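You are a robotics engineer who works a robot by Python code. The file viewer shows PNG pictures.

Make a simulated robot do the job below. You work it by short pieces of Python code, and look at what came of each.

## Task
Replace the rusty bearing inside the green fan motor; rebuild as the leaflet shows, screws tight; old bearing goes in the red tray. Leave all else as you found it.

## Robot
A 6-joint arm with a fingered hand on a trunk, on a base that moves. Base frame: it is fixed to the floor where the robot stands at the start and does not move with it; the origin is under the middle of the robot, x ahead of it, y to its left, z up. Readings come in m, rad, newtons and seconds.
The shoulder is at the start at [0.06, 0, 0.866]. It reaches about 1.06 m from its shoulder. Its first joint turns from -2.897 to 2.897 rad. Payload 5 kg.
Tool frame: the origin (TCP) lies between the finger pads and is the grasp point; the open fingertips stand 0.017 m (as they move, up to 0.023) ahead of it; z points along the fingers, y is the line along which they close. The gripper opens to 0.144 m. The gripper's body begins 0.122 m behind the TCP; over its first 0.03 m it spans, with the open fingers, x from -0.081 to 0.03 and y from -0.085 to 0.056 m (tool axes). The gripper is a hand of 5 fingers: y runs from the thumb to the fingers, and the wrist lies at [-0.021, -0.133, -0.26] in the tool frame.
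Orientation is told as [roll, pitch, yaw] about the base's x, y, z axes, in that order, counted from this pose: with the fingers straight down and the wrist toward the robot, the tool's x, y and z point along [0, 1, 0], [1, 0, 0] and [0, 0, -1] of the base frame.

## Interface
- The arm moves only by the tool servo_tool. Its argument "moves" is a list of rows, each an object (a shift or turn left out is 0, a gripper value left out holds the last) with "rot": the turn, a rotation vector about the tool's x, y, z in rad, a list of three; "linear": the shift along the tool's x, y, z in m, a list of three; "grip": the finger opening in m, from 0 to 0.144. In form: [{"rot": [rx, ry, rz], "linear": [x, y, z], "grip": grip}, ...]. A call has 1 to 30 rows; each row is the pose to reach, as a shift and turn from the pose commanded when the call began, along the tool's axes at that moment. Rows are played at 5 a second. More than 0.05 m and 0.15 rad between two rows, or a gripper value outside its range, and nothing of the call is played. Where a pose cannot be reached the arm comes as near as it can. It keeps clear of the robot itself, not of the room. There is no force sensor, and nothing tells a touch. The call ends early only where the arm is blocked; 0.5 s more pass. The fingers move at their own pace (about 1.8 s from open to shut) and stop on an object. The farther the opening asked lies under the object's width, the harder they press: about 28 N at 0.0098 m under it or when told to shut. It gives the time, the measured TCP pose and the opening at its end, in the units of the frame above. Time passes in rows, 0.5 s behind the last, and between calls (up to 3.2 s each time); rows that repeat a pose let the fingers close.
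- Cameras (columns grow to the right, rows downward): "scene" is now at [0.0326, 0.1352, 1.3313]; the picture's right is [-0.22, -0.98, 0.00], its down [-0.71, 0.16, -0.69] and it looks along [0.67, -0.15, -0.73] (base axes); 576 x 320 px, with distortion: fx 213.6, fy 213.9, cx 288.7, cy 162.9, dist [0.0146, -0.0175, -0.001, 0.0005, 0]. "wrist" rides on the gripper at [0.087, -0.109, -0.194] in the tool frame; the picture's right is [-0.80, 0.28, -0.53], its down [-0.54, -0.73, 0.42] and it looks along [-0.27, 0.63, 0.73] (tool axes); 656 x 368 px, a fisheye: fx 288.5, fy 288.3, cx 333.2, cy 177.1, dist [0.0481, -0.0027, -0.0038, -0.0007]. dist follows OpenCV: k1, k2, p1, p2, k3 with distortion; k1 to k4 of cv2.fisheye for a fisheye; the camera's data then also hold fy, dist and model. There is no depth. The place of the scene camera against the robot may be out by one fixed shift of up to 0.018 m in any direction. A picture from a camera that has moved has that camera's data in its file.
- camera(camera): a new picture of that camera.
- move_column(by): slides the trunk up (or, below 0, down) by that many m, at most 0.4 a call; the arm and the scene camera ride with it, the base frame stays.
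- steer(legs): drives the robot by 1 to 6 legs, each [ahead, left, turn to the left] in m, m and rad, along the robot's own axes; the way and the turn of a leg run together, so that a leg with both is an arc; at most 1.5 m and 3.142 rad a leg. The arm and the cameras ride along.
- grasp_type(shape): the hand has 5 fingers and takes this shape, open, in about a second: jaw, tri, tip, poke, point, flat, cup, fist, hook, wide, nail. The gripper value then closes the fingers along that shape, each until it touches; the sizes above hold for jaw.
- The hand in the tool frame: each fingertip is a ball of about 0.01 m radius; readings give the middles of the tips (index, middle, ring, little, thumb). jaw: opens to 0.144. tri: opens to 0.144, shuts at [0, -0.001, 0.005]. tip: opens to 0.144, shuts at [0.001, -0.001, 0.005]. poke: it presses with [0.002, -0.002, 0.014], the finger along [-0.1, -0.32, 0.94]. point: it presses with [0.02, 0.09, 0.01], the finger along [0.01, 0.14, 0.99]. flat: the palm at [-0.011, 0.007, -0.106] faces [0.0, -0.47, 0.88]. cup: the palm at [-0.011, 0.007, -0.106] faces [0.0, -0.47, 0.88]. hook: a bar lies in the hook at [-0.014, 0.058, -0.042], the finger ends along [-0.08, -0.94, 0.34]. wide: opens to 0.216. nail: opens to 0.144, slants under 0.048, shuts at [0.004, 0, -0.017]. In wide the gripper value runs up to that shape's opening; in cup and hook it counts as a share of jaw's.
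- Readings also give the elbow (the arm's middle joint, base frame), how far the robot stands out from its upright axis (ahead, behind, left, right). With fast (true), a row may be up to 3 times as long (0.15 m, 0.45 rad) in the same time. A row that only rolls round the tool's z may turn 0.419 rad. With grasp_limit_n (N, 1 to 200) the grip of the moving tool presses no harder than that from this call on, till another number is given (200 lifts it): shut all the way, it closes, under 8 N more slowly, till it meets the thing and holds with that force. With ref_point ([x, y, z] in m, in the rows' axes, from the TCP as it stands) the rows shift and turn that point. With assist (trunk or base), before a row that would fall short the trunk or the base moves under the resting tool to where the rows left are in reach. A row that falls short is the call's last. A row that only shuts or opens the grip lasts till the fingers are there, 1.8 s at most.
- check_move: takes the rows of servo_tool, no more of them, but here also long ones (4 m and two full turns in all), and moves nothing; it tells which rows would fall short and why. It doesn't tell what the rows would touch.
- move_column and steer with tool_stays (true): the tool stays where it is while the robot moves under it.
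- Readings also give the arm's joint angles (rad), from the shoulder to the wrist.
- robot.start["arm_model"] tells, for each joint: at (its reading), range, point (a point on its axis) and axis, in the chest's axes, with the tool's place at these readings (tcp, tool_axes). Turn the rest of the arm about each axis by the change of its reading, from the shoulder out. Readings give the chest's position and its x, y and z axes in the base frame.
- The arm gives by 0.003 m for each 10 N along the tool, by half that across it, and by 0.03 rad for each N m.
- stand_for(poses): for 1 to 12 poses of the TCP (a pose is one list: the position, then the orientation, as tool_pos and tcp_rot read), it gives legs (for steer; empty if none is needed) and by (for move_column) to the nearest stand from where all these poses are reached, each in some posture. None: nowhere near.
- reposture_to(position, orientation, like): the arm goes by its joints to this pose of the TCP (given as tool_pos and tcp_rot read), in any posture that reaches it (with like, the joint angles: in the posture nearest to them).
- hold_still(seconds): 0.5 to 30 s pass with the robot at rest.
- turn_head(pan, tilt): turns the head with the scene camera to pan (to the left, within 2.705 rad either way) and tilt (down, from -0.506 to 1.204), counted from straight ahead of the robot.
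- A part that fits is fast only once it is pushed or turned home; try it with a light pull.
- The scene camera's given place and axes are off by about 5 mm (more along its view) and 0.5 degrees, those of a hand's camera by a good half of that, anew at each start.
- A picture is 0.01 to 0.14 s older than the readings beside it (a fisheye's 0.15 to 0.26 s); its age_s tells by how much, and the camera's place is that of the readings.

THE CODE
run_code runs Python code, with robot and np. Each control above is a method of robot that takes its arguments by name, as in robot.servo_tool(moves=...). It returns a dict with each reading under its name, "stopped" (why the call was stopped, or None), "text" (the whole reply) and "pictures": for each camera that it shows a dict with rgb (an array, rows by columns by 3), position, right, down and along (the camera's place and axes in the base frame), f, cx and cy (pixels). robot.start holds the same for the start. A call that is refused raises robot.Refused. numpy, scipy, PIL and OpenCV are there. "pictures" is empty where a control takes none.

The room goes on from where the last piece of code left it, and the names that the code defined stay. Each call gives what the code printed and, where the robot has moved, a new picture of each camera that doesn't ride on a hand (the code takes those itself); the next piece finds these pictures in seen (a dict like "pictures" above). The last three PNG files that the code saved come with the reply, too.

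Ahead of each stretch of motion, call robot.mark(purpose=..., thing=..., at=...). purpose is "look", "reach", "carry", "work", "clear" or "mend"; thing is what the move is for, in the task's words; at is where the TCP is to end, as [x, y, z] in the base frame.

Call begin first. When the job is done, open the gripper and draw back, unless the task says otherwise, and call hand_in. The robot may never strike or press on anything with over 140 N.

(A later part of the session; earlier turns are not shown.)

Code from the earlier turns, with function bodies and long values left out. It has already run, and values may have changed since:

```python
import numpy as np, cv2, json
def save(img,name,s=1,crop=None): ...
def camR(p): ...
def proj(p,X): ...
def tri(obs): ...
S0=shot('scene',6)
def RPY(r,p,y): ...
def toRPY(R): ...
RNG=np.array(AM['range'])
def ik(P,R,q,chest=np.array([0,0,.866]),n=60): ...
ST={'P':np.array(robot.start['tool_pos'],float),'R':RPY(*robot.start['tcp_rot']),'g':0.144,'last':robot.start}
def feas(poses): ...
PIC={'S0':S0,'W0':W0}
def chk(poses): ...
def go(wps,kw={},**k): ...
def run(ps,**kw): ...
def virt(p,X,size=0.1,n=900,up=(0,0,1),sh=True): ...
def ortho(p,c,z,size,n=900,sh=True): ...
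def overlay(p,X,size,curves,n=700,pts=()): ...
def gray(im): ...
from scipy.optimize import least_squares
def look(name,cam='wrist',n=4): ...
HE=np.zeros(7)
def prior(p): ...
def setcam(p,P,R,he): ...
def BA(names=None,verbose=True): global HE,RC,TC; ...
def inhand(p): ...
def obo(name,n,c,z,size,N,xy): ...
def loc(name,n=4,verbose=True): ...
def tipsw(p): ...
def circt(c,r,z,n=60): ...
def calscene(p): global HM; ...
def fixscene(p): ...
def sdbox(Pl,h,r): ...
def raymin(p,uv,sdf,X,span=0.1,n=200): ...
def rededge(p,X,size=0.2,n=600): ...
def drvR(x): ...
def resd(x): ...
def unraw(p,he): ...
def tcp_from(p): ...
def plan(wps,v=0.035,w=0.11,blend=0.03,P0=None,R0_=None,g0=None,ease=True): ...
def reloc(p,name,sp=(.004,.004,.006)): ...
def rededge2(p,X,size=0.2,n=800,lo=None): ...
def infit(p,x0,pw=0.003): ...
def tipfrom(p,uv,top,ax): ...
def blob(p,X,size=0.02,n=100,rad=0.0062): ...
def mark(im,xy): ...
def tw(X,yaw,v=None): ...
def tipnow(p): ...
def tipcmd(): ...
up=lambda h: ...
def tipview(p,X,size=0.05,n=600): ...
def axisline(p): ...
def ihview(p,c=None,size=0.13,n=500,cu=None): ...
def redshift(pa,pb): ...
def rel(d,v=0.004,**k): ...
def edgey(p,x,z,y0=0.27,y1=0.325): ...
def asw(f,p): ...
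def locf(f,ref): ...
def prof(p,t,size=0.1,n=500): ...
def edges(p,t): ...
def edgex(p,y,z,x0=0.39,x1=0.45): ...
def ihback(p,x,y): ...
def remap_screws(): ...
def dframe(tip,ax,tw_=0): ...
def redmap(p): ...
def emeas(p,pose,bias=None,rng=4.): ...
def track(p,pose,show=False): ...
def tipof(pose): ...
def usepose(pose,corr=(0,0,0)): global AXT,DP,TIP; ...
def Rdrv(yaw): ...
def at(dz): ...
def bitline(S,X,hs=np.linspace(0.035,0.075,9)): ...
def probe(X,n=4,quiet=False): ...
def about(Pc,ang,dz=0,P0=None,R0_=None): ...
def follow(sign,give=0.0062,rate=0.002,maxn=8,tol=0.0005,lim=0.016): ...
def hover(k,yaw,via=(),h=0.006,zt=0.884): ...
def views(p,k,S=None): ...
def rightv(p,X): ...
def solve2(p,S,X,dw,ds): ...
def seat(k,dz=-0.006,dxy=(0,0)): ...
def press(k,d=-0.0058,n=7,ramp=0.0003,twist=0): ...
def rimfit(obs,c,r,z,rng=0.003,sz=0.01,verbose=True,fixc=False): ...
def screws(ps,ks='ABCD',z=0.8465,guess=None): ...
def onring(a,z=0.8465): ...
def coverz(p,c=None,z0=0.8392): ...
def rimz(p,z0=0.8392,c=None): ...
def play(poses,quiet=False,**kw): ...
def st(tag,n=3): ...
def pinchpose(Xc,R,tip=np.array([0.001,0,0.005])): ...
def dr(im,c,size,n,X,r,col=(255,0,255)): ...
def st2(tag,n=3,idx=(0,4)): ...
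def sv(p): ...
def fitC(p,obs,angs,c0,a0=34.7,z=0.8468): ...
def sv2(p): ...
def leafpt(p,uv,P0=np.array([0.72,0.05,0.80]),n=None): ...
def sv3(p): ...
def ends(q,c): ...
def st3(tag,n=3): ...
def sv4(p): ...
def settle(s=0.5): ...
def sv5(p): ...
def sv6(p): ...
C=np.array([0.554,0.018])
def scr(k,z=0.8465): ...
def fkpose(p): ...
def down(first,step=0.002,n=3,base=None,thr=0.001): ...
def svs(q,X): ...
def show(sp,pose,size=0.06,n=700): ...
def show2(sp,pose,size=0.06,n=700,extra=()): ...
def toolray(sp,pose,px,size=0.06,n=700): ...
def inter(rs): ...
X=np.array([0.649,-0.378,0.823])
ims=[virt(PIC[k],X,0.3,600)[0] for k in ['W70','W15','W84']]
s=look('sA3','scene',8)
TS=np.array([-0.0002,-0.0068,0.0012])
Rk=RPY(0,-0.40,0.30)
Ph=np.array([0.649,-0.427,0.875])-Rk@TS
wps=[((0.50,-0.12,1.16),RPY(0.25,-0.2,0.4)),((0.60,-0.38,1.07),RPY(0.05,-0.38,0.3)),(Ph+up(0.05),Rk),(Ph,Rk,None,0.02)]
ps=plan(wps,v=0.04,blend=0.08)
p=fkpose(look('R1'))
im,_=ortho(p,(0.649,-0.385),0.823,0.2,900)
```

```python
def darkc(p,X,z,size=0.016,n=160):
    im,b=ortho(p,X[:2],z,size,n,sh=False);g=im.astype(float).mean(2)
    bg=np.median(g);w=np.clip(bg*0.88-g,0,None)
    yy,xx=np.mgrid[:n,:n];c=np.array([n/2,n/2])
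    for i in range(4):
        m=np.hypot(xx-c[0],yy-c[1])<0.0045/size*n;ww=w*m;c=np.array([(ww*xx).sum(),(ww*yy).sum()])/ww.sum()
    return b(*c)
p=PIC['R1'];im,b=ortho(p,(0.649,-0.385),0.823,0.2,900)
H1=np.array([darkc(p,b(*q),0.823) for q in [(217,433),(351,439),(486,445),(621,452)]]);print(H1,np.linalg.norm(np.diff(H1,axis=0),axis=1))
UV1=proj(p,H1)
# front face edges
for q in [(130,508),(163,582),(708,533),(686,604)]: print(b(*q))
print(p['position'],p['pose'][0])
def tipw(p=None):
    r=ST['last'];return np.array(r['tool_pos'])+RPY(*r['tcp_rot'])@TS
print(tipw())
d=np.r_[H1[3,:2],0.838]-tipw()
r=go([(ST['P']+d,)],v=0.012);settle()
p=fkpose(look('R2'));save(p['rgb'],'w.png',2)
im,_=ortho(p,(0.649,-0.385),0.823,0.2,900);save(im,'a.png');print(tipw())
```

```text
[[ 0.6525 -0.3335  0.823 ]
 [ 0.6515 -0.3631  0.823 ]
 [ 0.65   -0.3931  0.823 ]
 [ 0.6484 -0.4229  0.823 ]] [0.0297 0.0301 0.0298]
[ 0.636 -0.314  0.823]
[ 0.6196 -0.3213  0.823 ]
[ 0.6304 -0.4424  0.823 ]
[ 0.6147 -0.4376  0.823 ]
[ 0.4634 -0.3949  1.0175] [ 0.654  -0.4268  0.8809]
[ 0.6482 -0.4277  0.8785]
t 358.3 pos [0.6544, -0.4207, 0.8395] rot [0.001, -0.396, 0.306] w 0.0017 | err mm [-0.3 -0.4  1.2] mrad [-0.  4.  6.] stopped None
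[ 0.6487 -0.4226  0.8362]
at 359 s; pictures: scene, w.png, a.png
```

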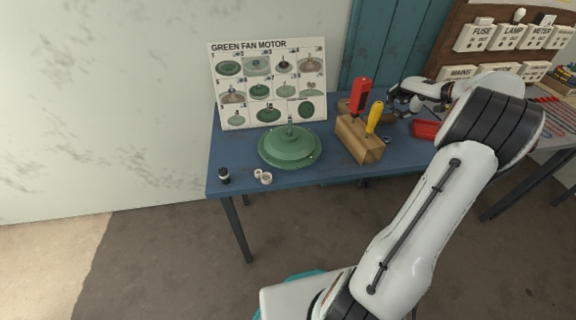

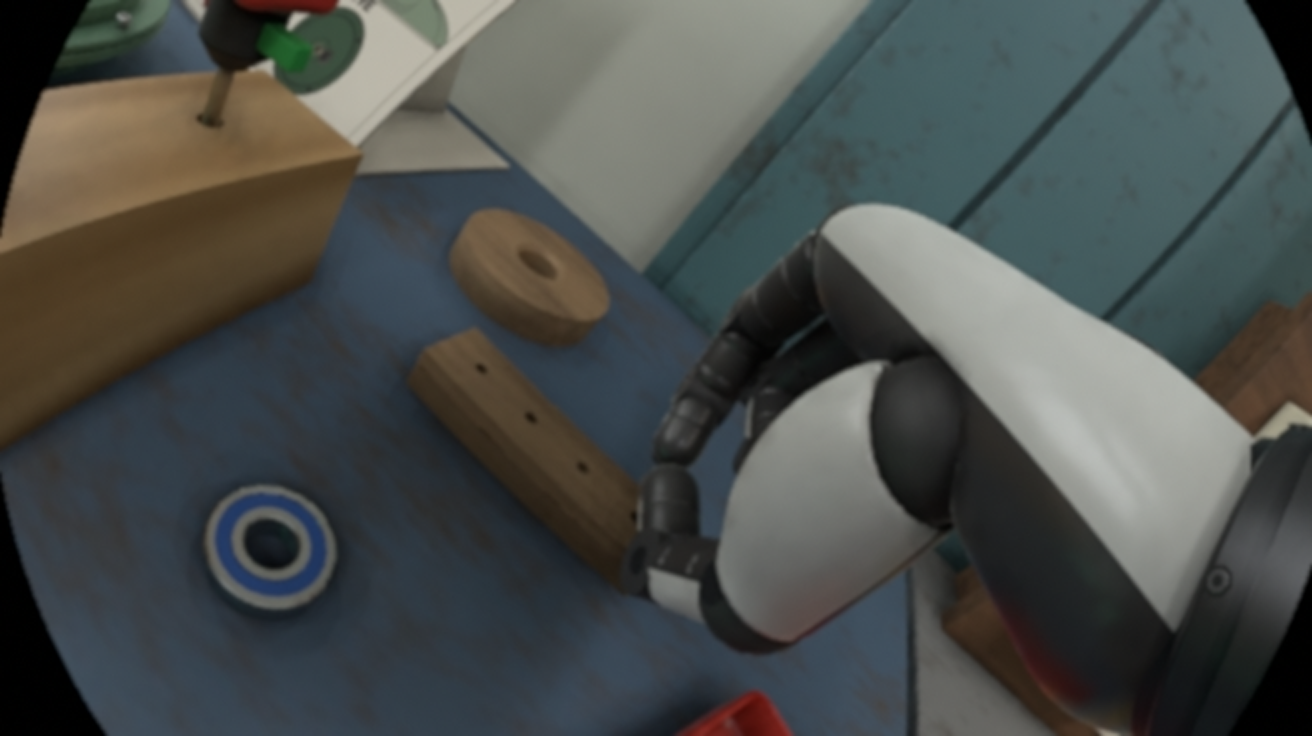

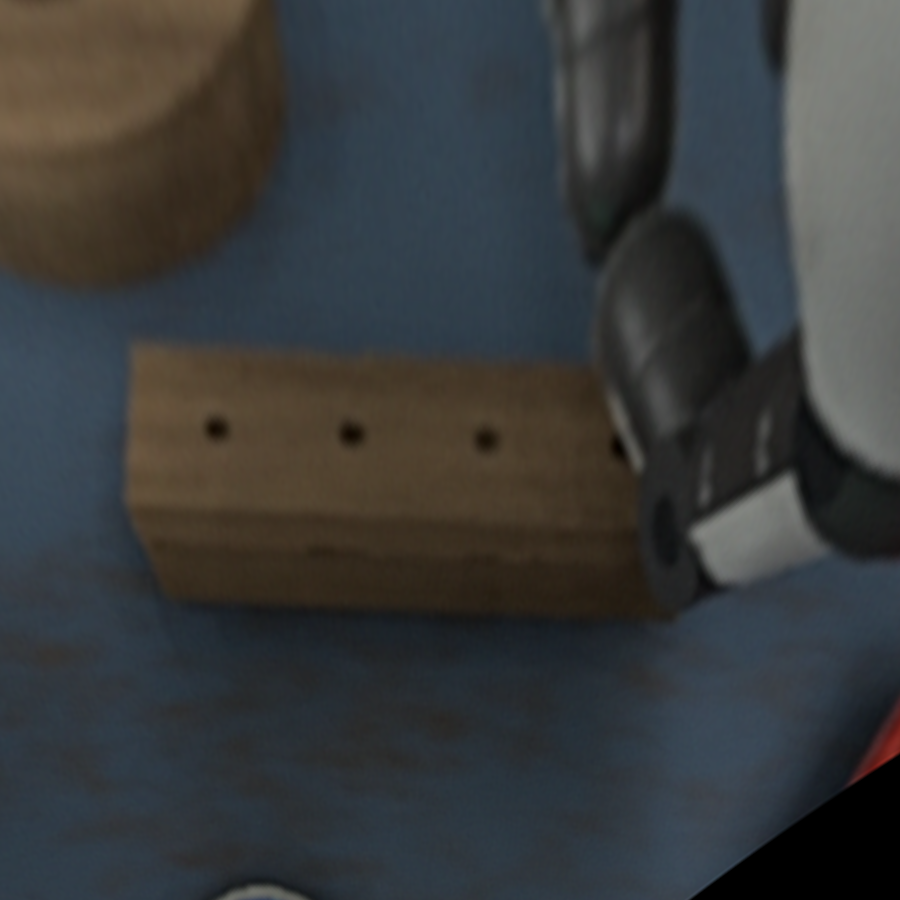

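```python
def shift2(pa,pb,c,z,size,n=200):
    A=ortho(pa,c,z,size,n,sh=False)[0].astype(np.float32);B=ortho(pb,c,z,size,n,sh=False)[0].astype(np.float32)
    def f(I):
        g=I[...,0]-0.6*I[...,2] if z<0.805 else I.mean(2)
        return cv2.GaussianBlur(g,(0,0),2)-cv2.GaussianBlur(g,(0,0),14)
    a,b=f(A),f(B);W=np.eye(2,3,dtype=np.float32)
    try: cc,W=cv2.findTransformECC(a,b,W,cv2.MOTION_TRANSLATION,(3,100,1e-6),None,1)
    except Exception as e: return None
    return np.round(np.array([-W[1,2],-W[0,2]])*size/n*1000,2),round(cc,2)
p1,p2=PIC['R1'],PIC['R2']
for c in [(0.60,-0.38),(0.59,-0.35),(0.58,-0.40),(0.55,-0.39),(0.60,-0.32),(0.73,-0.37),(0.68,-0.28)]:
    print(c,shift2(p1,p2,c,0.800,0.04))
p=p2;im,b=ortho(p,(0.649,-0.385),0.823,0.2,900)
H2=np.array([darkc(p,b(*q),0.823) for q in [(217,429),(351,434),(486,440)]]);print(H2,np.linalg.norm(np.diff(H2,axis=0),axis=1));UV2=proj(p2,H2)
for i in range(3): print(tri([(p1,UV1[i]),(p2,UV2[i])]))
for p in (p1,p2): print(p['raw'][0],toRPY(p['raw'][1]),p['tcp'],toRPY(p['Rt']))
```

```text
(0.6, -0.38) (array([ 1.21, -0.02], dtype=float32), 0.9)
(0.59, -0.35) (array([1.02, 0.04], dtype=float32), 0.9)
(0.58, -0.4) (array([1.07, 0.  ], dtype=float32), 0.88)
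(0.55, -0.39) (array([1.24, 0.19], dtype=float32), 0.75)
(0.6, -0.32) (array([1.06, 0.3 ], dtype=float32), 0.92)
(0.73, -0.37) (array([ 1.05, -1.51], dtype=float32), 0.15)
(0.68, -0.28) (array([1.57, 1.06], dtype=float32), 0.25)
[[ 0.6536 -0.3332  0.823 ]
 [ 0.6525 -0.3632  0.823 ]
 [ 0.6512 -0.3931  0.823 ]] [0.03   0.0299]
(array([ 0.6484, -0.3348,  0.8272]), [array([-0., -0.]), array([0., 0.])])
(array([ 0.6477, -0.3638,  0.827 ]), [array([0., 0.]), array([-0. , -0.1])])
(array([ 0.6457, -0.3931,  0.8275]), [array([-0.1, -0.1]), array([0.1, 0.1])])
[ 0.6544 -0.4278  0.8796] [ 0.0024 -0.3963  0.3039] [ 0.6537 -0.4258  0.8822] [ 0.001 -0.396  0.306]
[ 0.6557 -0.4212  0.8401] [ 0.0011 -0.3988  0.3053] [ 0.6542 -0.4207  0.8399] [ 0.001 -0.396  0.306]
at 359 s; pictures: none, as the robot has not moved
```

```python
HOLE=np.array([H2[0],H2[1],H2[2],H2[2]+H1[3]-H1[2]]);HOLE[:,2]=0.8228
def holepose(name,idx,HO=None):
    """picture; shift its pose so the rack holes fall on HOLE (scale gives the height)"""
    p=fkpose(look(name));HO=HOLE if HO is None else HO
    Hm=np.array([darkc(p,HO[i],0.8228) for i in idx]);uv=proj(p,Hm)
    P0,Rr=p['pose']
    def res(d):
        setcam(p,P0+d,Rr,HE);return np.r_[((proj(p,HO[idx])-uv)/0.07).ravel(),d/0.0008]
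    s=least_squares(res,np.zeros(3),x_scale=1e-3);res(s.x);p['pose']=(P0+s.x,Rr)
    return p
def ft(r=None):
    r=r or ST['last'];return np.round(np.array(r['fingertips'])[[0,4]]*1000,1).tolist()
print(ft())
r=rel((0.0003,0,-0.0115),v=0.005);print(ft());settle()
p=holepose('R3',[0,1,2]);t=p['pose'][0]+p['pose'][1]@TS;print('tip',t,'hole',HOLE[3],ft())
save(virt(p,HOLE[3],0.08,800)[0],'a.png')
```

```text
[[4.9, 10.0, -15.8], [3.0, -12.9, -18.5]]
t 359.9 pos [0.6544, -0.4211, 0.8288] rot [0.001, -0.396, 0.306] w 0.0017 | err mm [-0.6 -0.8  2. ] mrad [-0.  4.  6.] stopped None
[[4.9, 10.0, -15.8], [3.0, -12.9, -18.5]]
tip [ 0.6494 -0.4242  0.8247] hole [ 0.6497 -0.4229  0.8228] [[4.9, 10.0, -15.8], [3.0, -12.9, -18.5]]
at 360 s; pictures: scene, a.png
```

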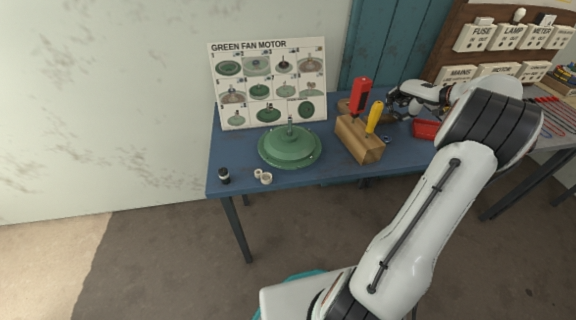

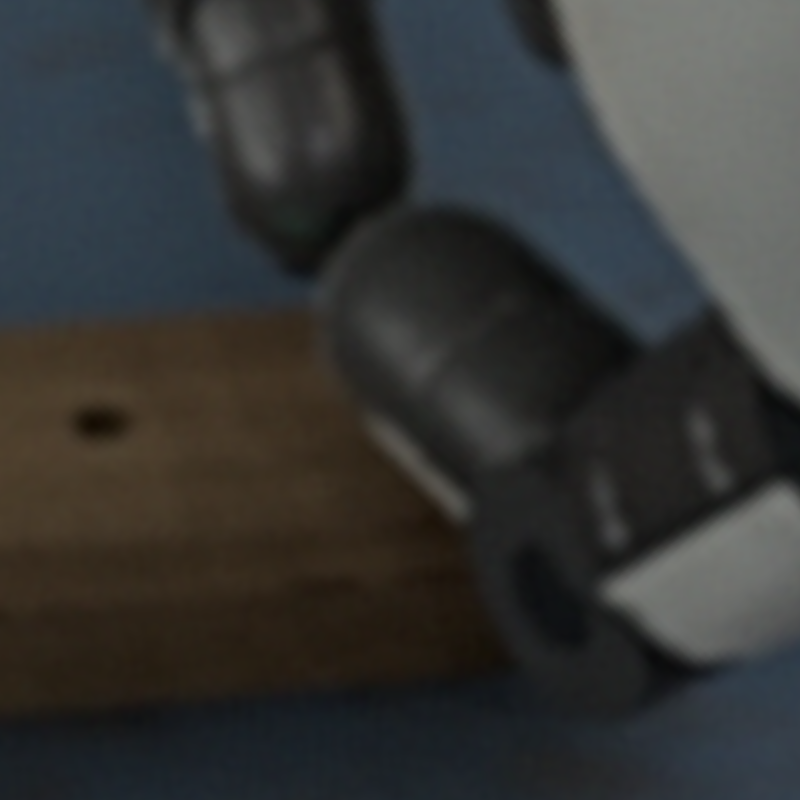

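```python
for k in ['R2','R3']:
    p=PIC[k];P0,Rr=p['pose']
    Hm=np.array([darkc(p,HOLE[i],0.8228) for i in range(3)]);print(k,np.round((Hm-HOLE[:3])*1000,2).tolist(),P0,toRPY(Rr),p['raw'][0],p['tcp'])
    print('  hole4 in tool',Rr.T@(Hm[2]+H1[3]-H1[2]-P0)*1000)
for i in range(3):
    p=holepose('R3b',[0,1,2]);print(p['pose'][0]+p['pose'][1]@TS,p['raw'][0],toRPY(p['raw'][1]))
```

```text
R2 [[0.25, 0.07, 0.0], [0.25, 0.03, 0.0], [0.24, -0.01, 0.0]] [ 0.6549 -0.421   0.84  ] [ 0.0011 -0.3974  0.3056] [ 0.6557 -0.4212  0.8401] [ 0.6542 -0.4207  0.8399]
  hole4 in tool [ -0.3365 -11.5847  13.776 ]
R3 [[0.05, 0.04, 0.0], [0.06, -0.05, 0.0], [-0.11, 0.03, 0.0]] [ 0.6548 -0.4223  0.8284] [ 0.0018 -0.3983  0.3035] [ 0.6556 -0.4229  0.8287] [ 0.6544 -0.4211  0.8288]
  hole4 in tool [ 1.0148 -6.975   3.191 ]
[ 0.6494 -0.4242  0.8247] [ 0.6556 -0.4229  0.8287] [ 0.0016 -0.3987  0.304 ]
[ 0.6494 -0.4242  0.8247] [ 0.6556 -0.4229  0.8287] [ 0.0016 -0.3987  0.304 ]
[ 0.6493 -0.4242  0.8247] [ 0.6556 -0.4229  0.8287] [ 0.0016 -0.3987  0.304 ]
at 360 s; pictures: none, as the robot has not moved
```

```python
for d in [(0.0003,0.0005,-0.0025),(0,0,-0.0015),(0,0,-0.0015)]:
    r=rel(d,v=0.003);print(ft())
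settle();p=holepose('R4',[0,1,2]);t=p['pose'][0]+p['pose'][1]@TS;print('tip',t,'hole',HOLE[3],ft())
save(virt(p,HOLE[3],0.08,800)[0],'a.png')
```

```text
t 360.9 pos [0.655, -0.4204, 0.8272] rot [0.002, -0.398, 0.303] w 0.0017 | err mm [-0.3 -0.6  2.9] mrad [1. 2. 4.] stopped None
[[4.9, 10.0, -15.8], [3.1, -11.8, -18.2]]
t 361.4 pos [0.655, -0.4201, 0.8269] rot [0.001, -0.397, 0.305] w 0.0018 | err mm [-0.3 -0.3  4.1] mrad [-0.  3.  5.] stopped None
[[4.9, 10.0, -15.8], [3.2, -11.5, -18.9]]
t 362.1 pos [0.655, -0.4199, 0.8256] rot [0.001, -0.397, 0.305] w 0.0023 | err mm [-0.3 -0.1  4.3] mrad [-0.  3.  5.] stopped None
[[4.9, 10.0, -15.8], [3.2, -11.5, -18.9]]
tip [ 0.6491 -0.4227  0.8217] hole [ 0.6497 -0.4229  0.8228] [[4.9, 10.0, -15.8], [3.2, -11.5, -18.9]]
at 363 s; pictures: scene, a.png
```

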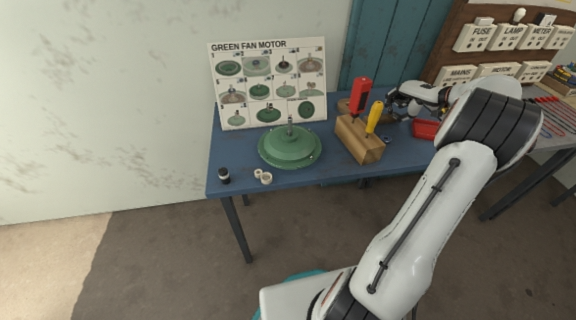

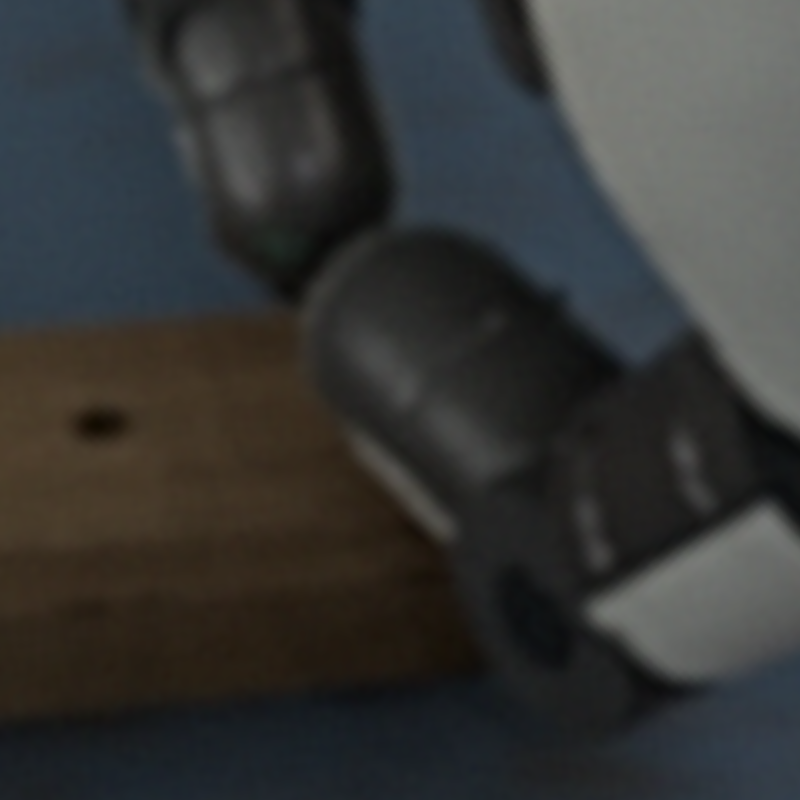

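```python
p=PIC['R4']
cs=[(0.6655,-0.4435,0.8228),(0.631,-0.442,0.8228),HOLE[3]]
a=overlay(p,HOLE[3],0.16,[],800,pts=cs)
b=overlay(PIC['R3'],HOLE[3],0.16,[],800,pts=cs)
save(np.hstack([b,a]),'a.png');save(p['rgb'],'w.png',2)
s=fixscene(look('sR4','scene',16));save(virt(s,HOLE[3],0.25,800)[0],'b.png')
```

```text
at 363 s; pictures: a.png, w.png, b.png
```

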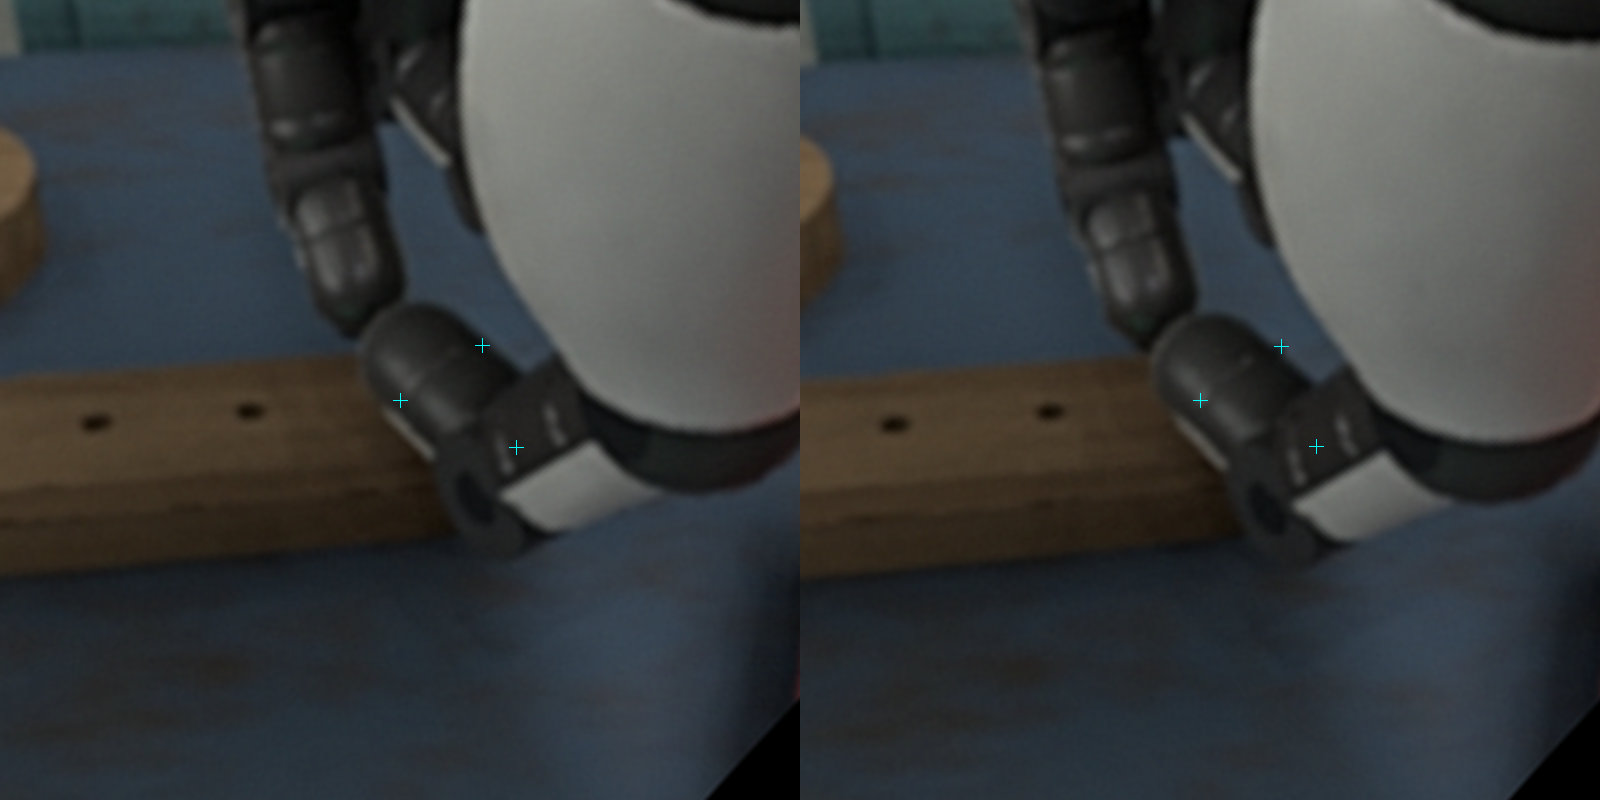

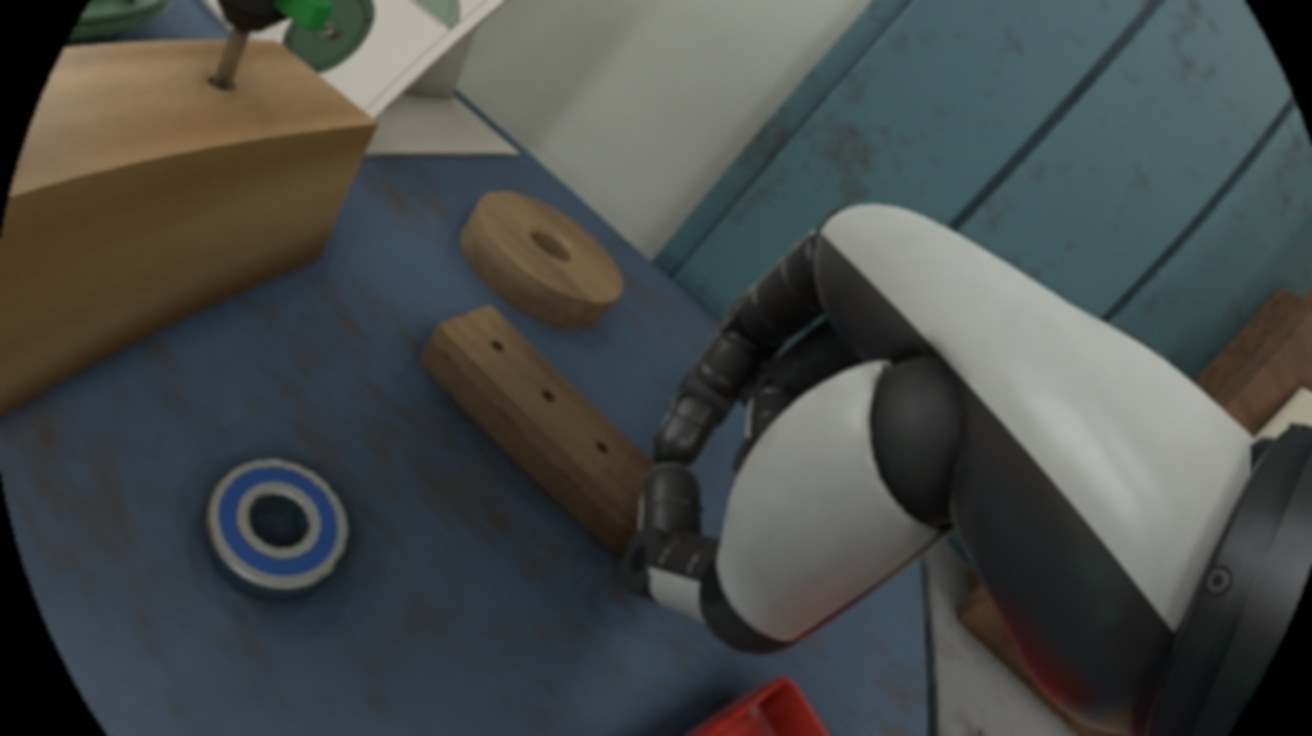

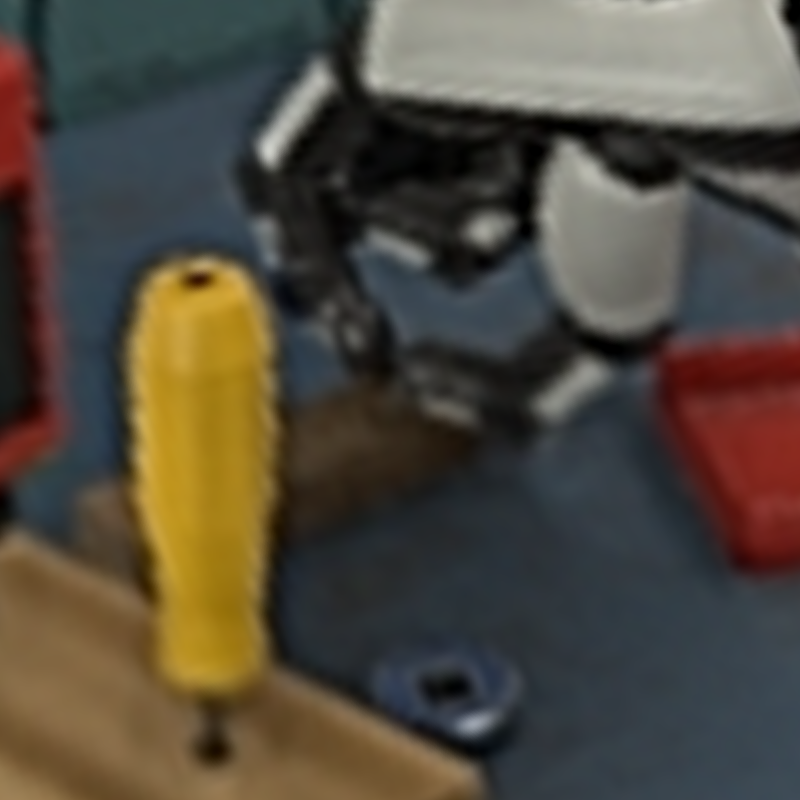

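```python
for k,p in PIC.items():
    t=p.get('tips')
    if t is not None and len(t)==5 and t[1][2]<-0.05 and t[0][1]<0.03: print(k,np.round(t[[0,4]]*1000,1).tolist(),np.round(np.linalg.norm(t[0]-t[4])*1000,1))
a=PIC['R3']['rgb'].astype(float);b=PIC['R4']['rgb'].astype(float)
A=np.mean([look('tmp')['rgb'].astype(float) for i in range(6)],0)
x0,y0,x1,y1=295,205,365,285
g=lambda I:np.clip((I/255)**0.6*330-30,0,255).astype(np.uint8)
save(np.hstack([cv2.resize(g(I[y0:y1,x0:x1]),None,fx=10,fy=10,interpolation=cv2.INTER_CUBIC) for I in (a,A)]),'a.png')
```

```text
W81 [[0.1, 28.9, 5.0], [-0.5, -30.8, 3.2]] 59.7
W85 [[-0.7, 26.9, 6.2], [-1.9, -31.6, 4.5]] 58.5
W91 [[3.4, 22.9, -15.8], [3.2, -25.3, -17.4]] 48.2
W92 [[4.3, 21.0, -16.4], [3.8, -22.7, -18.6]] 43.8
W93 [[4.3, 21.0, -16.4], [3.8, -22.7, -18.6]] 43.8
W94 [[4.8, 9.8, -16.7], [3.0, -12.9, -18.5]] 22.8
W95 [[4.9, 10.0, -15.8], [3.0, -12.9, -18.5]] 23.1
W96 [[4.9, 10.0, -15.8], [3.0, -12.9, -18.5]] 23.1
S96 [[4.9, 10.0, -15.8], [3.0, -12.9, -18.5]] 23.1
S97 [[4.9, 10.0, -15.8], [3.0, -12.9, -18.5]] 23.1
S98 [[4.9, 10.0, -15.8], [3.0, -12.9, -18.5]] 23.1
W98 [[4.9, 10.0, -15.8], [3.0, -12.9, -18.5]] 23.1
sA3 [[4.9, 10.0, -15.8], [3.0, -12.9, -18.5]] 23.1
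R1 [[4.9, 10.0, -15.8], [3.0, -12.9, -18.5]] 23.1
R2 [[4.9, 10.0, -15.8], [3.0, -12.9, -18.5]] 23.1
R3 [[4.9, 10.0, -15.8], [3.0, -12.9, -18.5]] 23.1
R3b [[4.9, 10.0, -15.8], [3.0, -12.9, -18.5]] 23.1
R4 [[4.9, 10.0, -15.8], [3.2, -11.5, -18.9]] 21.8
sR4 [[4.9, 10.0, -15.8], [3.2, -11.5, -18.9]] 21.8
at 363 s; pictures: a.png
```

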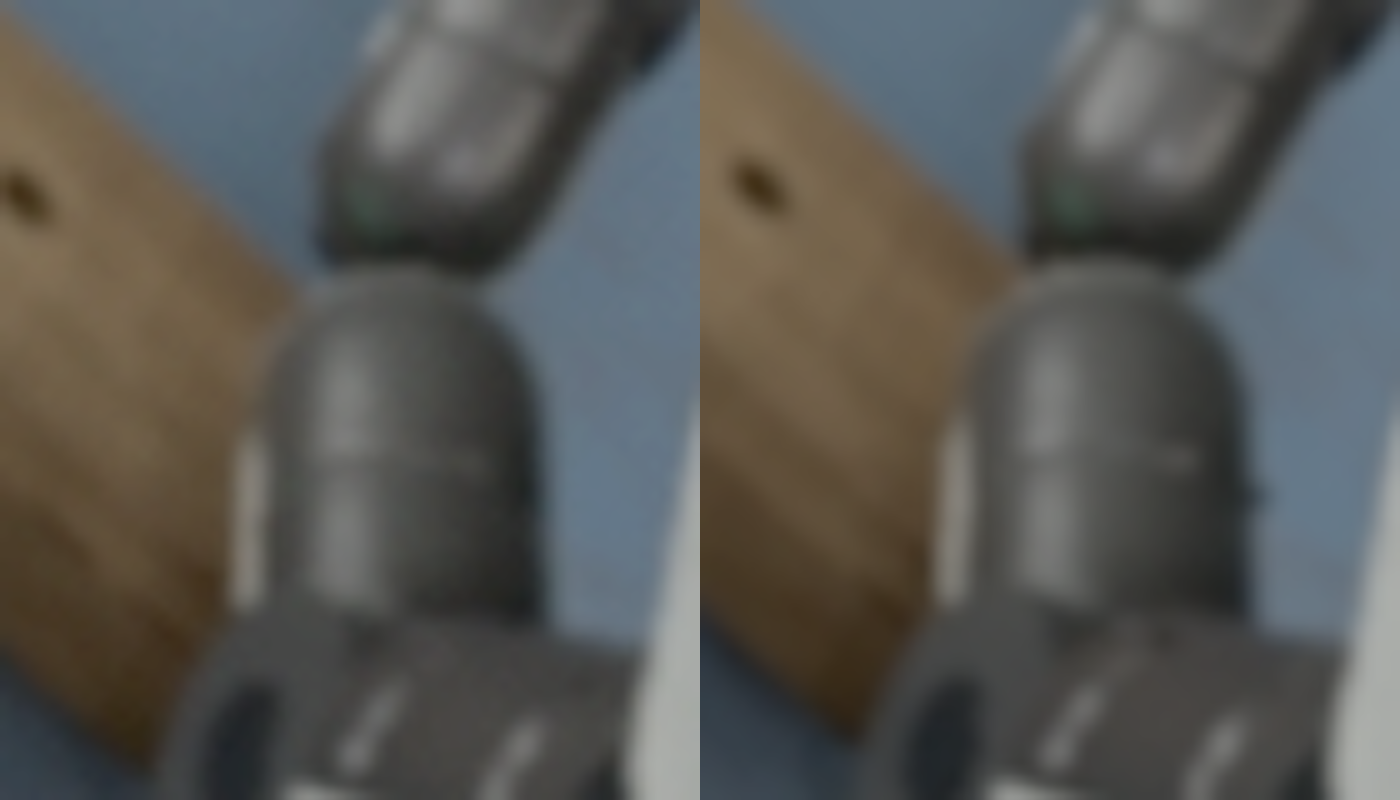

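```python
robot.mark(purpose='clear',thing='screw (in the screw rack)',at=[float(v) for v in ST['P']+up(0.045)])
r=go([(ST['P']+up(0.012),None,None,0.006),(ST['P']+up(0.045),None,None,0.02)]);settle();print(ft())
p=holepose('R5',[0,1,2]);save(p['rgb'],'w.png',2)
save(virt(p,HOLE[3],0.12,800)[0],'a.png')
```

```text
t 364.1 pos [0.656, -0.4192, 0.8682] rot [0.002, -0.396, 0.304] w 0.0019 | err mm [0.7 0.6 1.9] mrad [1. 4. 5.] stopped None
[[4.9, 10.0, -15.8], [3.2, -11.5, -18.9]]
at 365 s; pictures: scene, w.png, a.png
```

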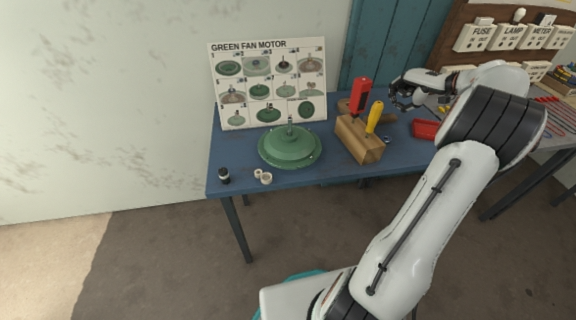

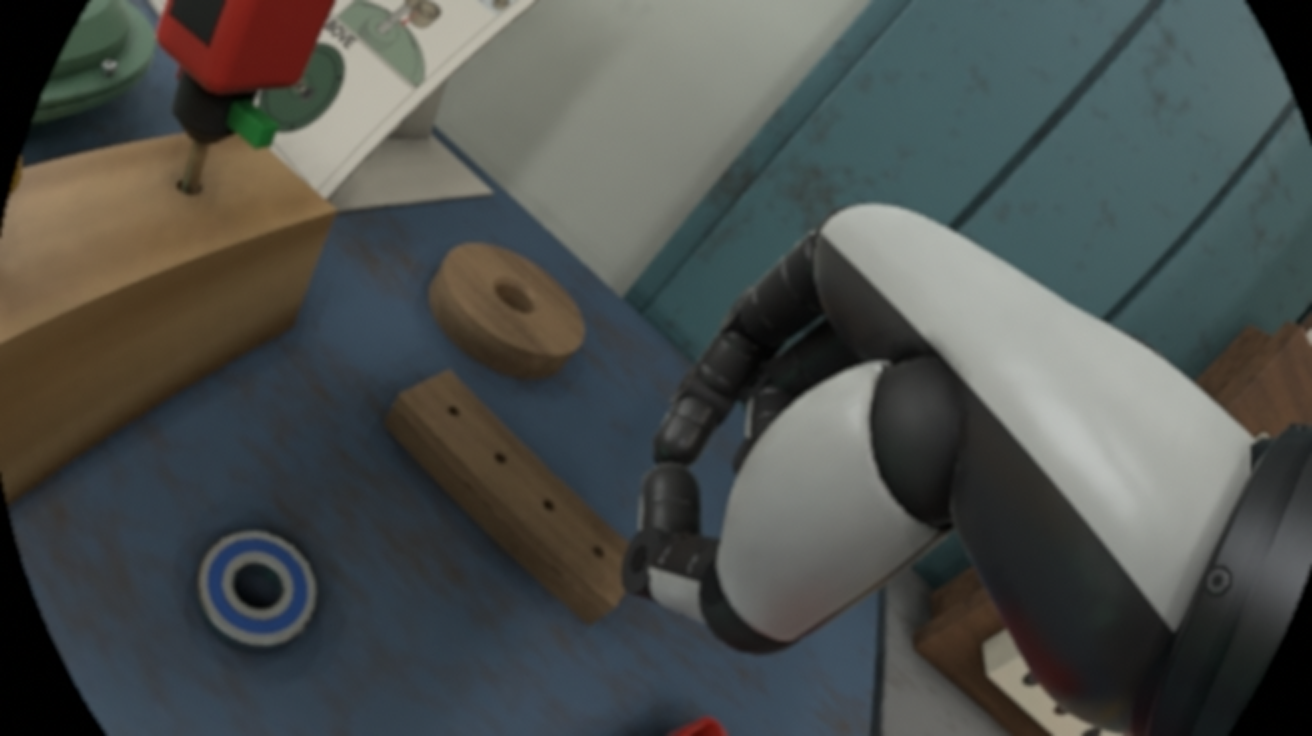

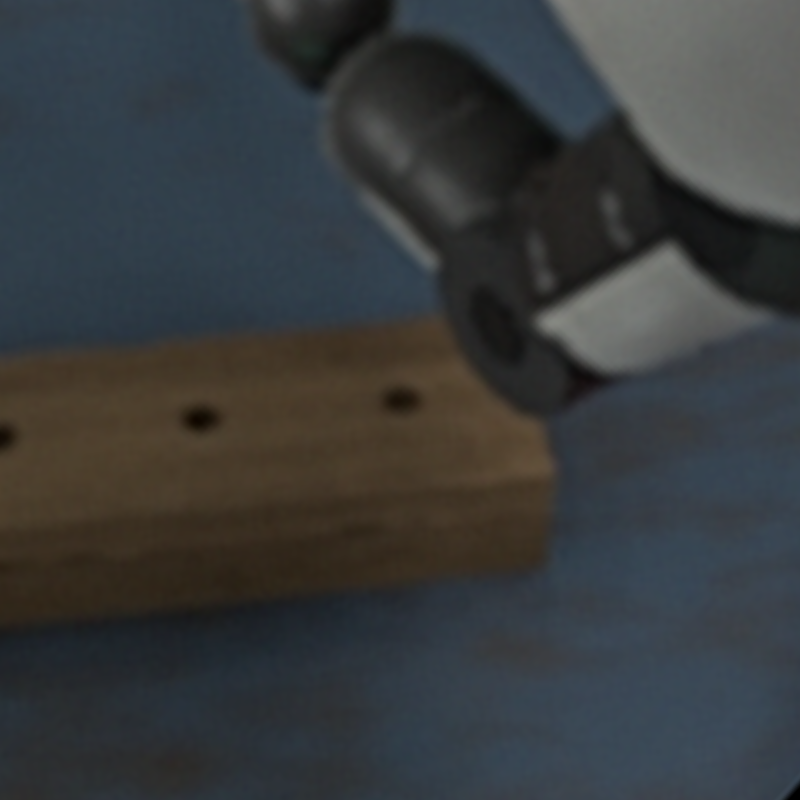

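```python
s=fixscene(look('sR5','scene',24))
a=virt(s,HOLE[3]+up(0.02),0.25,800)[0]
b=virt(fixscene(PIC['sA3']),HOLE[3]+up(0.02),0.25,800)[0]
save(np.hstack([a,b]),'a.png')
p=PIC['R5'];A=np.mean([look('tmp')['rgb'].astype(float) for i in range(6)],0)
save(g(A),'w.png',4,crop=(200,120,460,368))
```

```text
at 365 s; pictures: a.png, w.png
```

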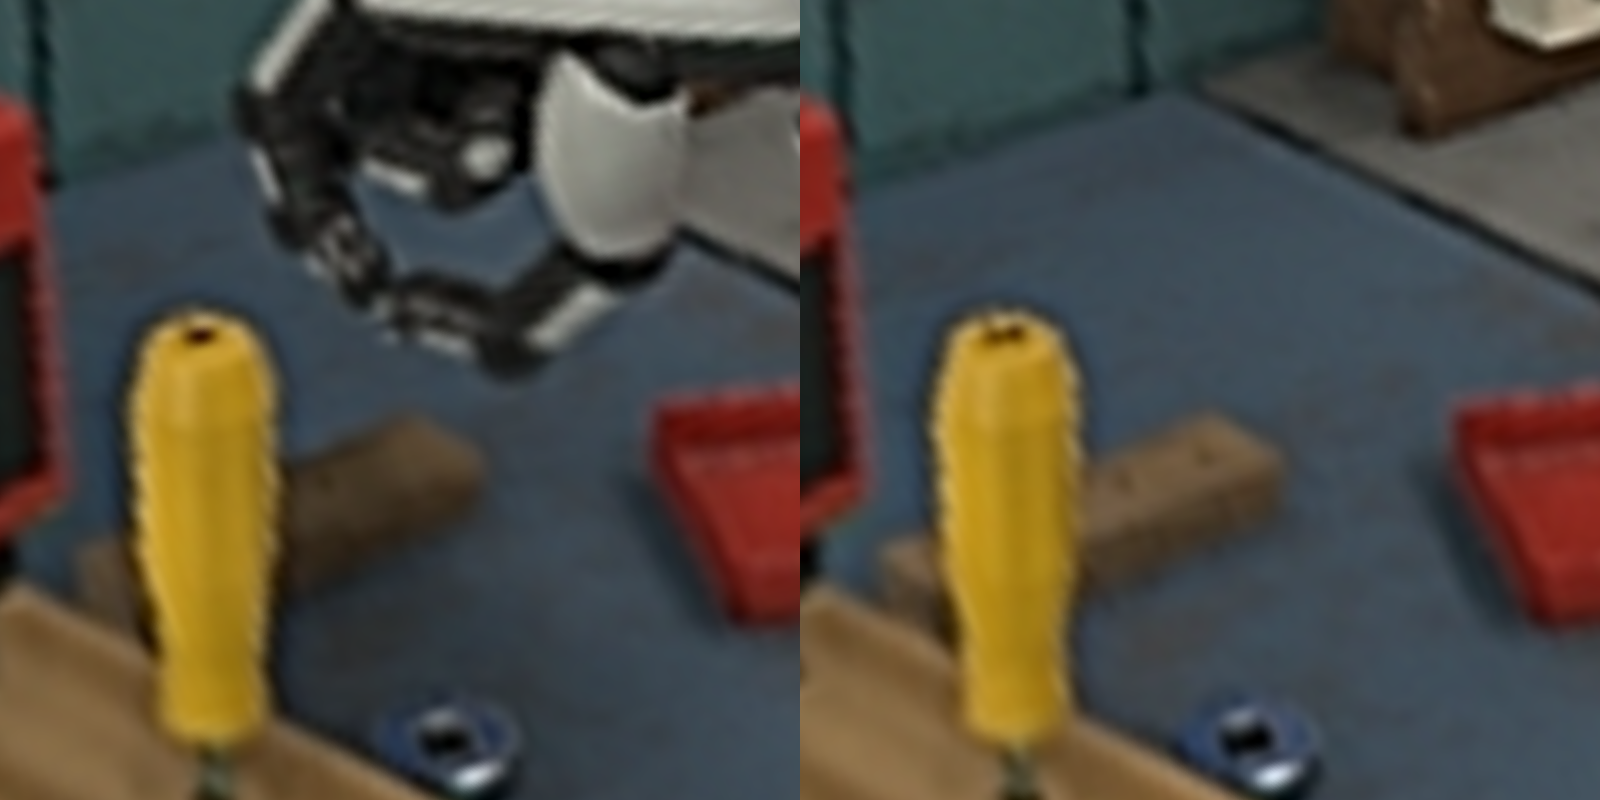

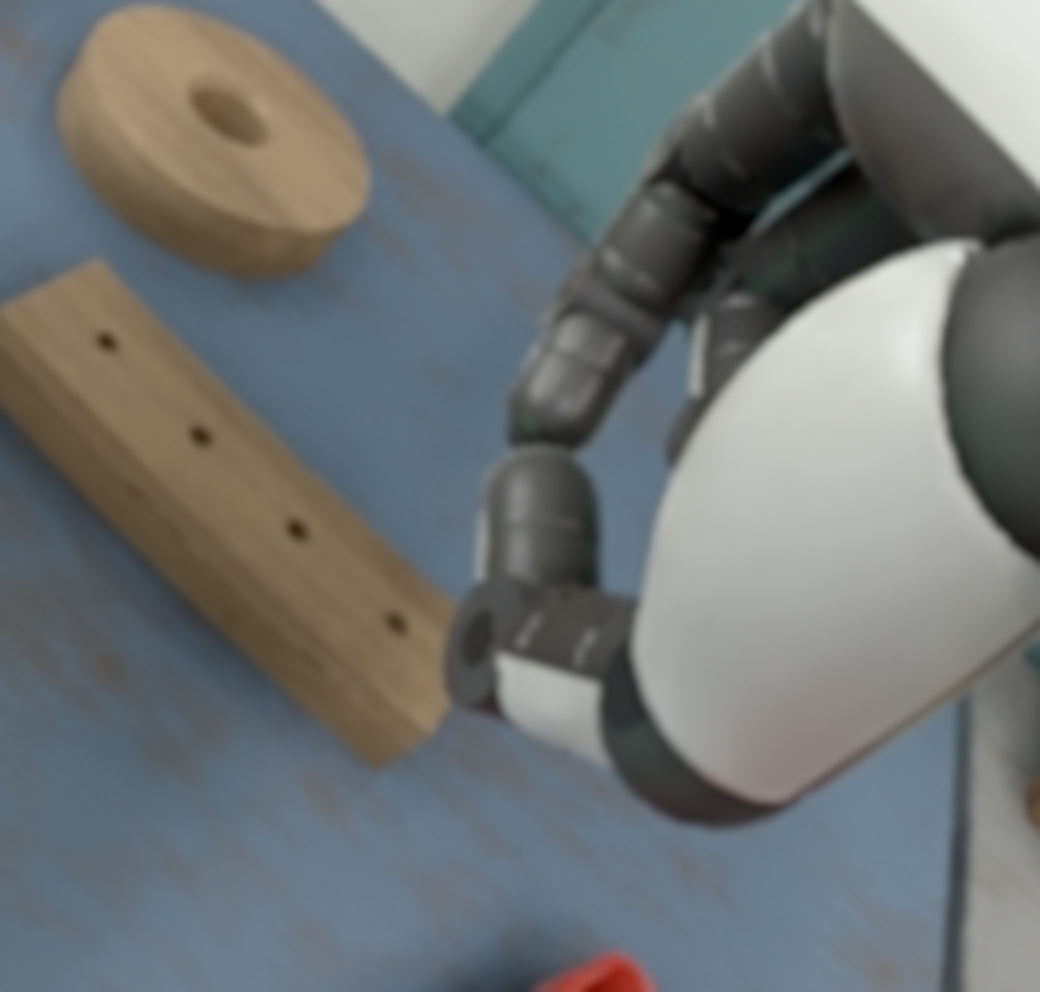

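```python
camS=S0['position'];q0=np.array(ST['last']['joint angles']);print(q0,RNG)
res=[]
qs=np.array([0.045,-0.426,0,1.503,0.07,2.0,-0.8])
for x in (0.18,0.21,0.24):
  for y in (0.0,0.07,0.14,0.21):
    for z in (1.24,1.30,1.36):
      P=np.array([x,y,z]);d=np.linalg.norm(P-camS)
      if d>0.24: continue
      for yaw in (0.4,0.9,1.4,1.9,2.4):
        for ro in (0,0.3):
          for pi in (0,0.4):
            R=RPY(ro,pi,yaw);q,e,sv=ik(P,R,qs)
            if e<1e-4 and q[1]>-0.40:
                vd=R.T@(P-camS)/d;res.append((round(d,3),x,y,z,ro,pi,yaw,np.round(vd,2).tolist(),np.round(q,2).tolist(),round(sv,3)))
res.sort(key=lambda t:t[0]);print(len(res))
for t in res[:45]: print(t)
```

```text
[ 0.916  0.606  0.     1.248  0.737  1.337 -2.032] [[-2.8623  2.8623]
 [-1.4661  2.0595]
 [ 0.      0.    ]
 [ 0.0349  2.5656]
 [-2.8623  2.8623]
 [-2.8623  2.8623]
 [-3.002   3.002 ]]
17
(np.float64(0.173), 0.18, 0.21, 1.3, 0, 0, 1.4, [-0.82, 0.55, 0.14], [-0.57, -0.34, 0.0, 1.0, -0.54, 2.57, -1.56], np.float64(0.056))
(np.float64(0.175), 0.18, 0.21, 1.36, 0.3, 0, 0.4, [0.08, 0.98, -0.19], [-1.1, -0.3, 0.0, 0.75, -1.36, 2.68, -0.5], np.float64(0.028))
(np.float64(0.191), 0.18, 0.21, 1.24, 0, 0, 1.9, [-0.89, 0.08, 0.44], [-0.46, -0.36, 0.0, 1.25, -0.47, 2.75, -2.23], np.float64(0.048))
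(np.float64(0.201), 0.21, 0.21, 1.3, 0, 0, 0.4, [-0.04, 0.99, 0.12], [-1.32, -0.33, 0.0, 1.0, -1.64, 2.63, -0.52], np.float64(0.043))
(np.float64(0.201), 0.21, 0.21, 1.3, 0, 0, 0.9, [-0.51, 0.85, 0.12], [-0.83, -0.37, 0.0, 1.02, -0.83, 2.34, -0.91], np.float64(0.061))
(np.float64(0.201), 0.21, 0.21, 1.3, 0.3, 0, 0.9, [-0.52, 0.85, -0.03], [-0.31, -0.38, 0.0, 1.1, -0.35, 2.45, -1.09], np.float64(0.069))
(np.float64(0.201), 0.21, 0.21, 1.3, 0, 0, 1.4, [-0.86, 0.5, 0.12], [-0.47, -0.28, 0.0, 0.96, -0.52, 2.61, -1.65], np.float64(0.053))
(np.float64(0.202), 0.21, 0.21, 1.36, 0.3, 0, 0.4, [0.02, 0.98, -0.18], [-0.81, -0.26, 0.0, 0.73, -1.09, 2.6, -0.57], np.float64(0.033))
(np.float64(0.216), 0.21, 0.21, 1.24, 0.3, 0.4, 0.4, [-0.03, 1.0, -0.01], [-0.6, -0.35, 0.0, 1.19, -0.89, 2.63, -0.63], np.float64(0.056))
(np.float64(0.216), 0.21, 0.21, 1.24, 0.3, 0, 1.4, [-0.87, 0.47, 0.14], [-0.27, -0.34, 0.0, 1.29, -0.31, 2.63, -1.72], np.float64(0.064))
(np.float64(0.216), 0.21, 0.21, 1.24, 0, 0, 1.9, [-0.92, 0.03, 0.39], [-0.4, -0.3, 0.0, 1.2, -0.51, 2.81, -2.33], np.float64(0.042))
(np.float64(0.218), 0.24, 0.14, 1.3, 0, 0, 0.9, [-0.78, 0.62, 0.11], [-0.19, -0.39, 0.0, 1.03, -0.58, 2.53, -1.44], np.float64(0.056))
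(np.float64(0.229), 0.24, 0.21, 1.3, 0, 0, 0.4, [-0.08, 0.99, 0.11], [-1.13, -0.31, 0.0, 0.99, -1.42, 2.49, -0.52], np.float64(0.051))
(np.float64(0.229), 0.24, 0.21, 1.3, 0, 0, 0.9, [-0.55, 0.83, 0.11], [-0.68, -0.33, 0.0, 0.99, -0.72, 2.33, -1.0], np.float64(0.063))
(np.float64(0.229), 0.24, 0.21, 1.3, 0.3, 0, 0.9, [-0.56, 0.83, -0.06], [-0.26, -0.31, 0.0, 1.06, -0.33, 2.45, -1.13], np.float64(0.069))
(np.float64(0.229), 0.24, 0.21, 1.3, 0, 0, 1.4, [-0.88, 0.46, 0.11], [-0.4, -0.22, 0.0, 0.92, -0.51, 2.64, -1.73], np.float64(0.049))
(np.float64(0.23), 0.24, 0.21, 1.36, 0.3, 0, 0.4, [-0.03, 0.98, -0.17], [-0.63, -0.21, 0.0, 0.69, -0.94, 2.58, -0.64], np.float64(0.033))
at 365 s; pictures: none, as the robot has not moved
```

```python
s=PIC['sR5']
for P,R in [((0.22,0.21,1.22),RPY(0.15,0,1.6)),((0.23,0.20,1.21),RPY(0.2,0,1.6)),((0.23,0.22,1.21),RPY(0.3,0.2,1.5)),((0.23,0.22,1.22),RPY(0.3,0.4,0.4)),((0.24,0.22,1.21),RPY(0.3,0.4,0.5))]:
    P=np.array(P);q,e,sv=ik(P,R,qs);d=np.linalg.norm(P-camS)
    print(P,np.round(proj(s,P)),round(d,3),np.round(R.T@(P-camS)/d,2),np.round(q,2),e<1e-4,round(sv,3))
```

```text
[0.22 0.21 1.22] [[167. 100.]] 0.233 [-0.91  0.28  0.32] [-0.34 -0.34  0.    1.32 -0.32  2.58 -1.9 ] True 0.07
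[0.23 0.2  1.21] [[184. 102.]] 0.244 [-0.93  0.22  0.29] [-0.27 -0.32  0.    1.35 -0.36  2.66 -2.01] True 0.063
[0.23 0.22 1.21] [[162. 105.]] 0.249 [-0.88  0.46  0.12] [-0.46 -0.2   0.    1.21 -0.62  2.77 -1.82] True 0.048
[0.23 0.22 1.22] [[158.  95.]] 0.245 [-0.04  1.    0.03] [-0.58 -0.34  0.    1.25 -0.77  2.48 -0.54] True 0.071
[0.24 0.22 1.21] [[164.  99.]] 0.258 [-0.14  0.99  0.02] [-0.54 -0.32  0.    1.27 -0.71  2.46 -0.64] True 0.074
at 365 s; pictures: none, as the robot has not moved
```

```python
def headR(pan,tilt):
    a=np.array([np.cos(pan)*np.cos(tilt),np.sin(pan)*np.cos(tilt),-np.sin(tilt)]);r=np.array([np.sin(pan),-np.cos(pan),0]);return np.array([r,np.cross(a,r),a])
print(headR(-0.22,0.813),camR(S0))
def headpx(pan,tilt,X):
    q=dict(S0);q['right'],q['down'],q['along']=headR(pan,tilt);return proj(q,X)
Xt=np.array([0.655,-0.42,0.86])
for tgt in [(550,25),(550,295),(25,25),(25,295),(555,160)]:
    sol=least_squares(lambda v:(headpx(*v,Xt)[0]-tgt),[-0.7+(tgt[0]-288)/300,0.5],bounds=([-2.7,-0.5],[2.7,1.2]))
    print(tgt,sol.x,np.round(headpx(*sol.x,[Xt,np.r_[C,0.85],HOLE[0],HOLE[3]])).tolist())
```

```text
[[-0.2182 -0.9759  0.    ]
 [-0.7088  0.1585 -0.6873]
 [ 0.6708 -0.15   -0.7264]] [[-0.215  -0.9766  0.0036]
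 [-0.7141  0.1547 -0.6826]
 [ 0.6662 -0.1493 -0.7307]]
(550, 25) [0.2157 1.2   ] [[523.0, 61.0], [369.0, 64.0], [483.0, 66.0], [513.0, 72.0]]
(550, 295) [0.263  0.2108] [[550.0, 295.0], [385.0, 300.0], [513.0, 303.0], [548.0, 308.0]]
(25, 25) [-1.6729  1.2   ] [[54.0, 63.0], [45.0, 212.0], [57.0, 95.0], [67.0, 71.0]]
(25, 295) [-1.7244  0.2161] [[25.0, 295.0], [8708.0, -6912.0], [9.0, 328.0], [32.0, 305.0]]
(555, 160) [0.389  0.9079] [[555.0, 160.0], [392.0, 144.0], [512.0, 160.0], [546.0, 169.0]]
at 365 s; pictures: none, as the robot has not moved
```

```python
robot.mark(purpose='look',thing='screw between the fingertips',at=[float(v) for v in ST['P']])
r=robot.turn_head(pan=0.26,tilt=0.24);ST['last']=r;settle()
s=look('sR6','scene',24);save(s['rgb'],'s.png',2)
print(s['position'],camR(s))
Xn=np.array(ST['last']['tool_pos'])+ST['R']@np.array([0.004,0,-0.012])
save(virt(s,Xn,0.16,800)[0],'a.png')
```

```text
[0.0517 0.1838 1.3931] [[ 0.2578 -0.9662 -0.0012]
 [-0.2309 -0.0603 -0.9711]
 [ 0.9382  0.2506 -0.2386]]
at 367 s; pictures: scene, s.png, a.png
```

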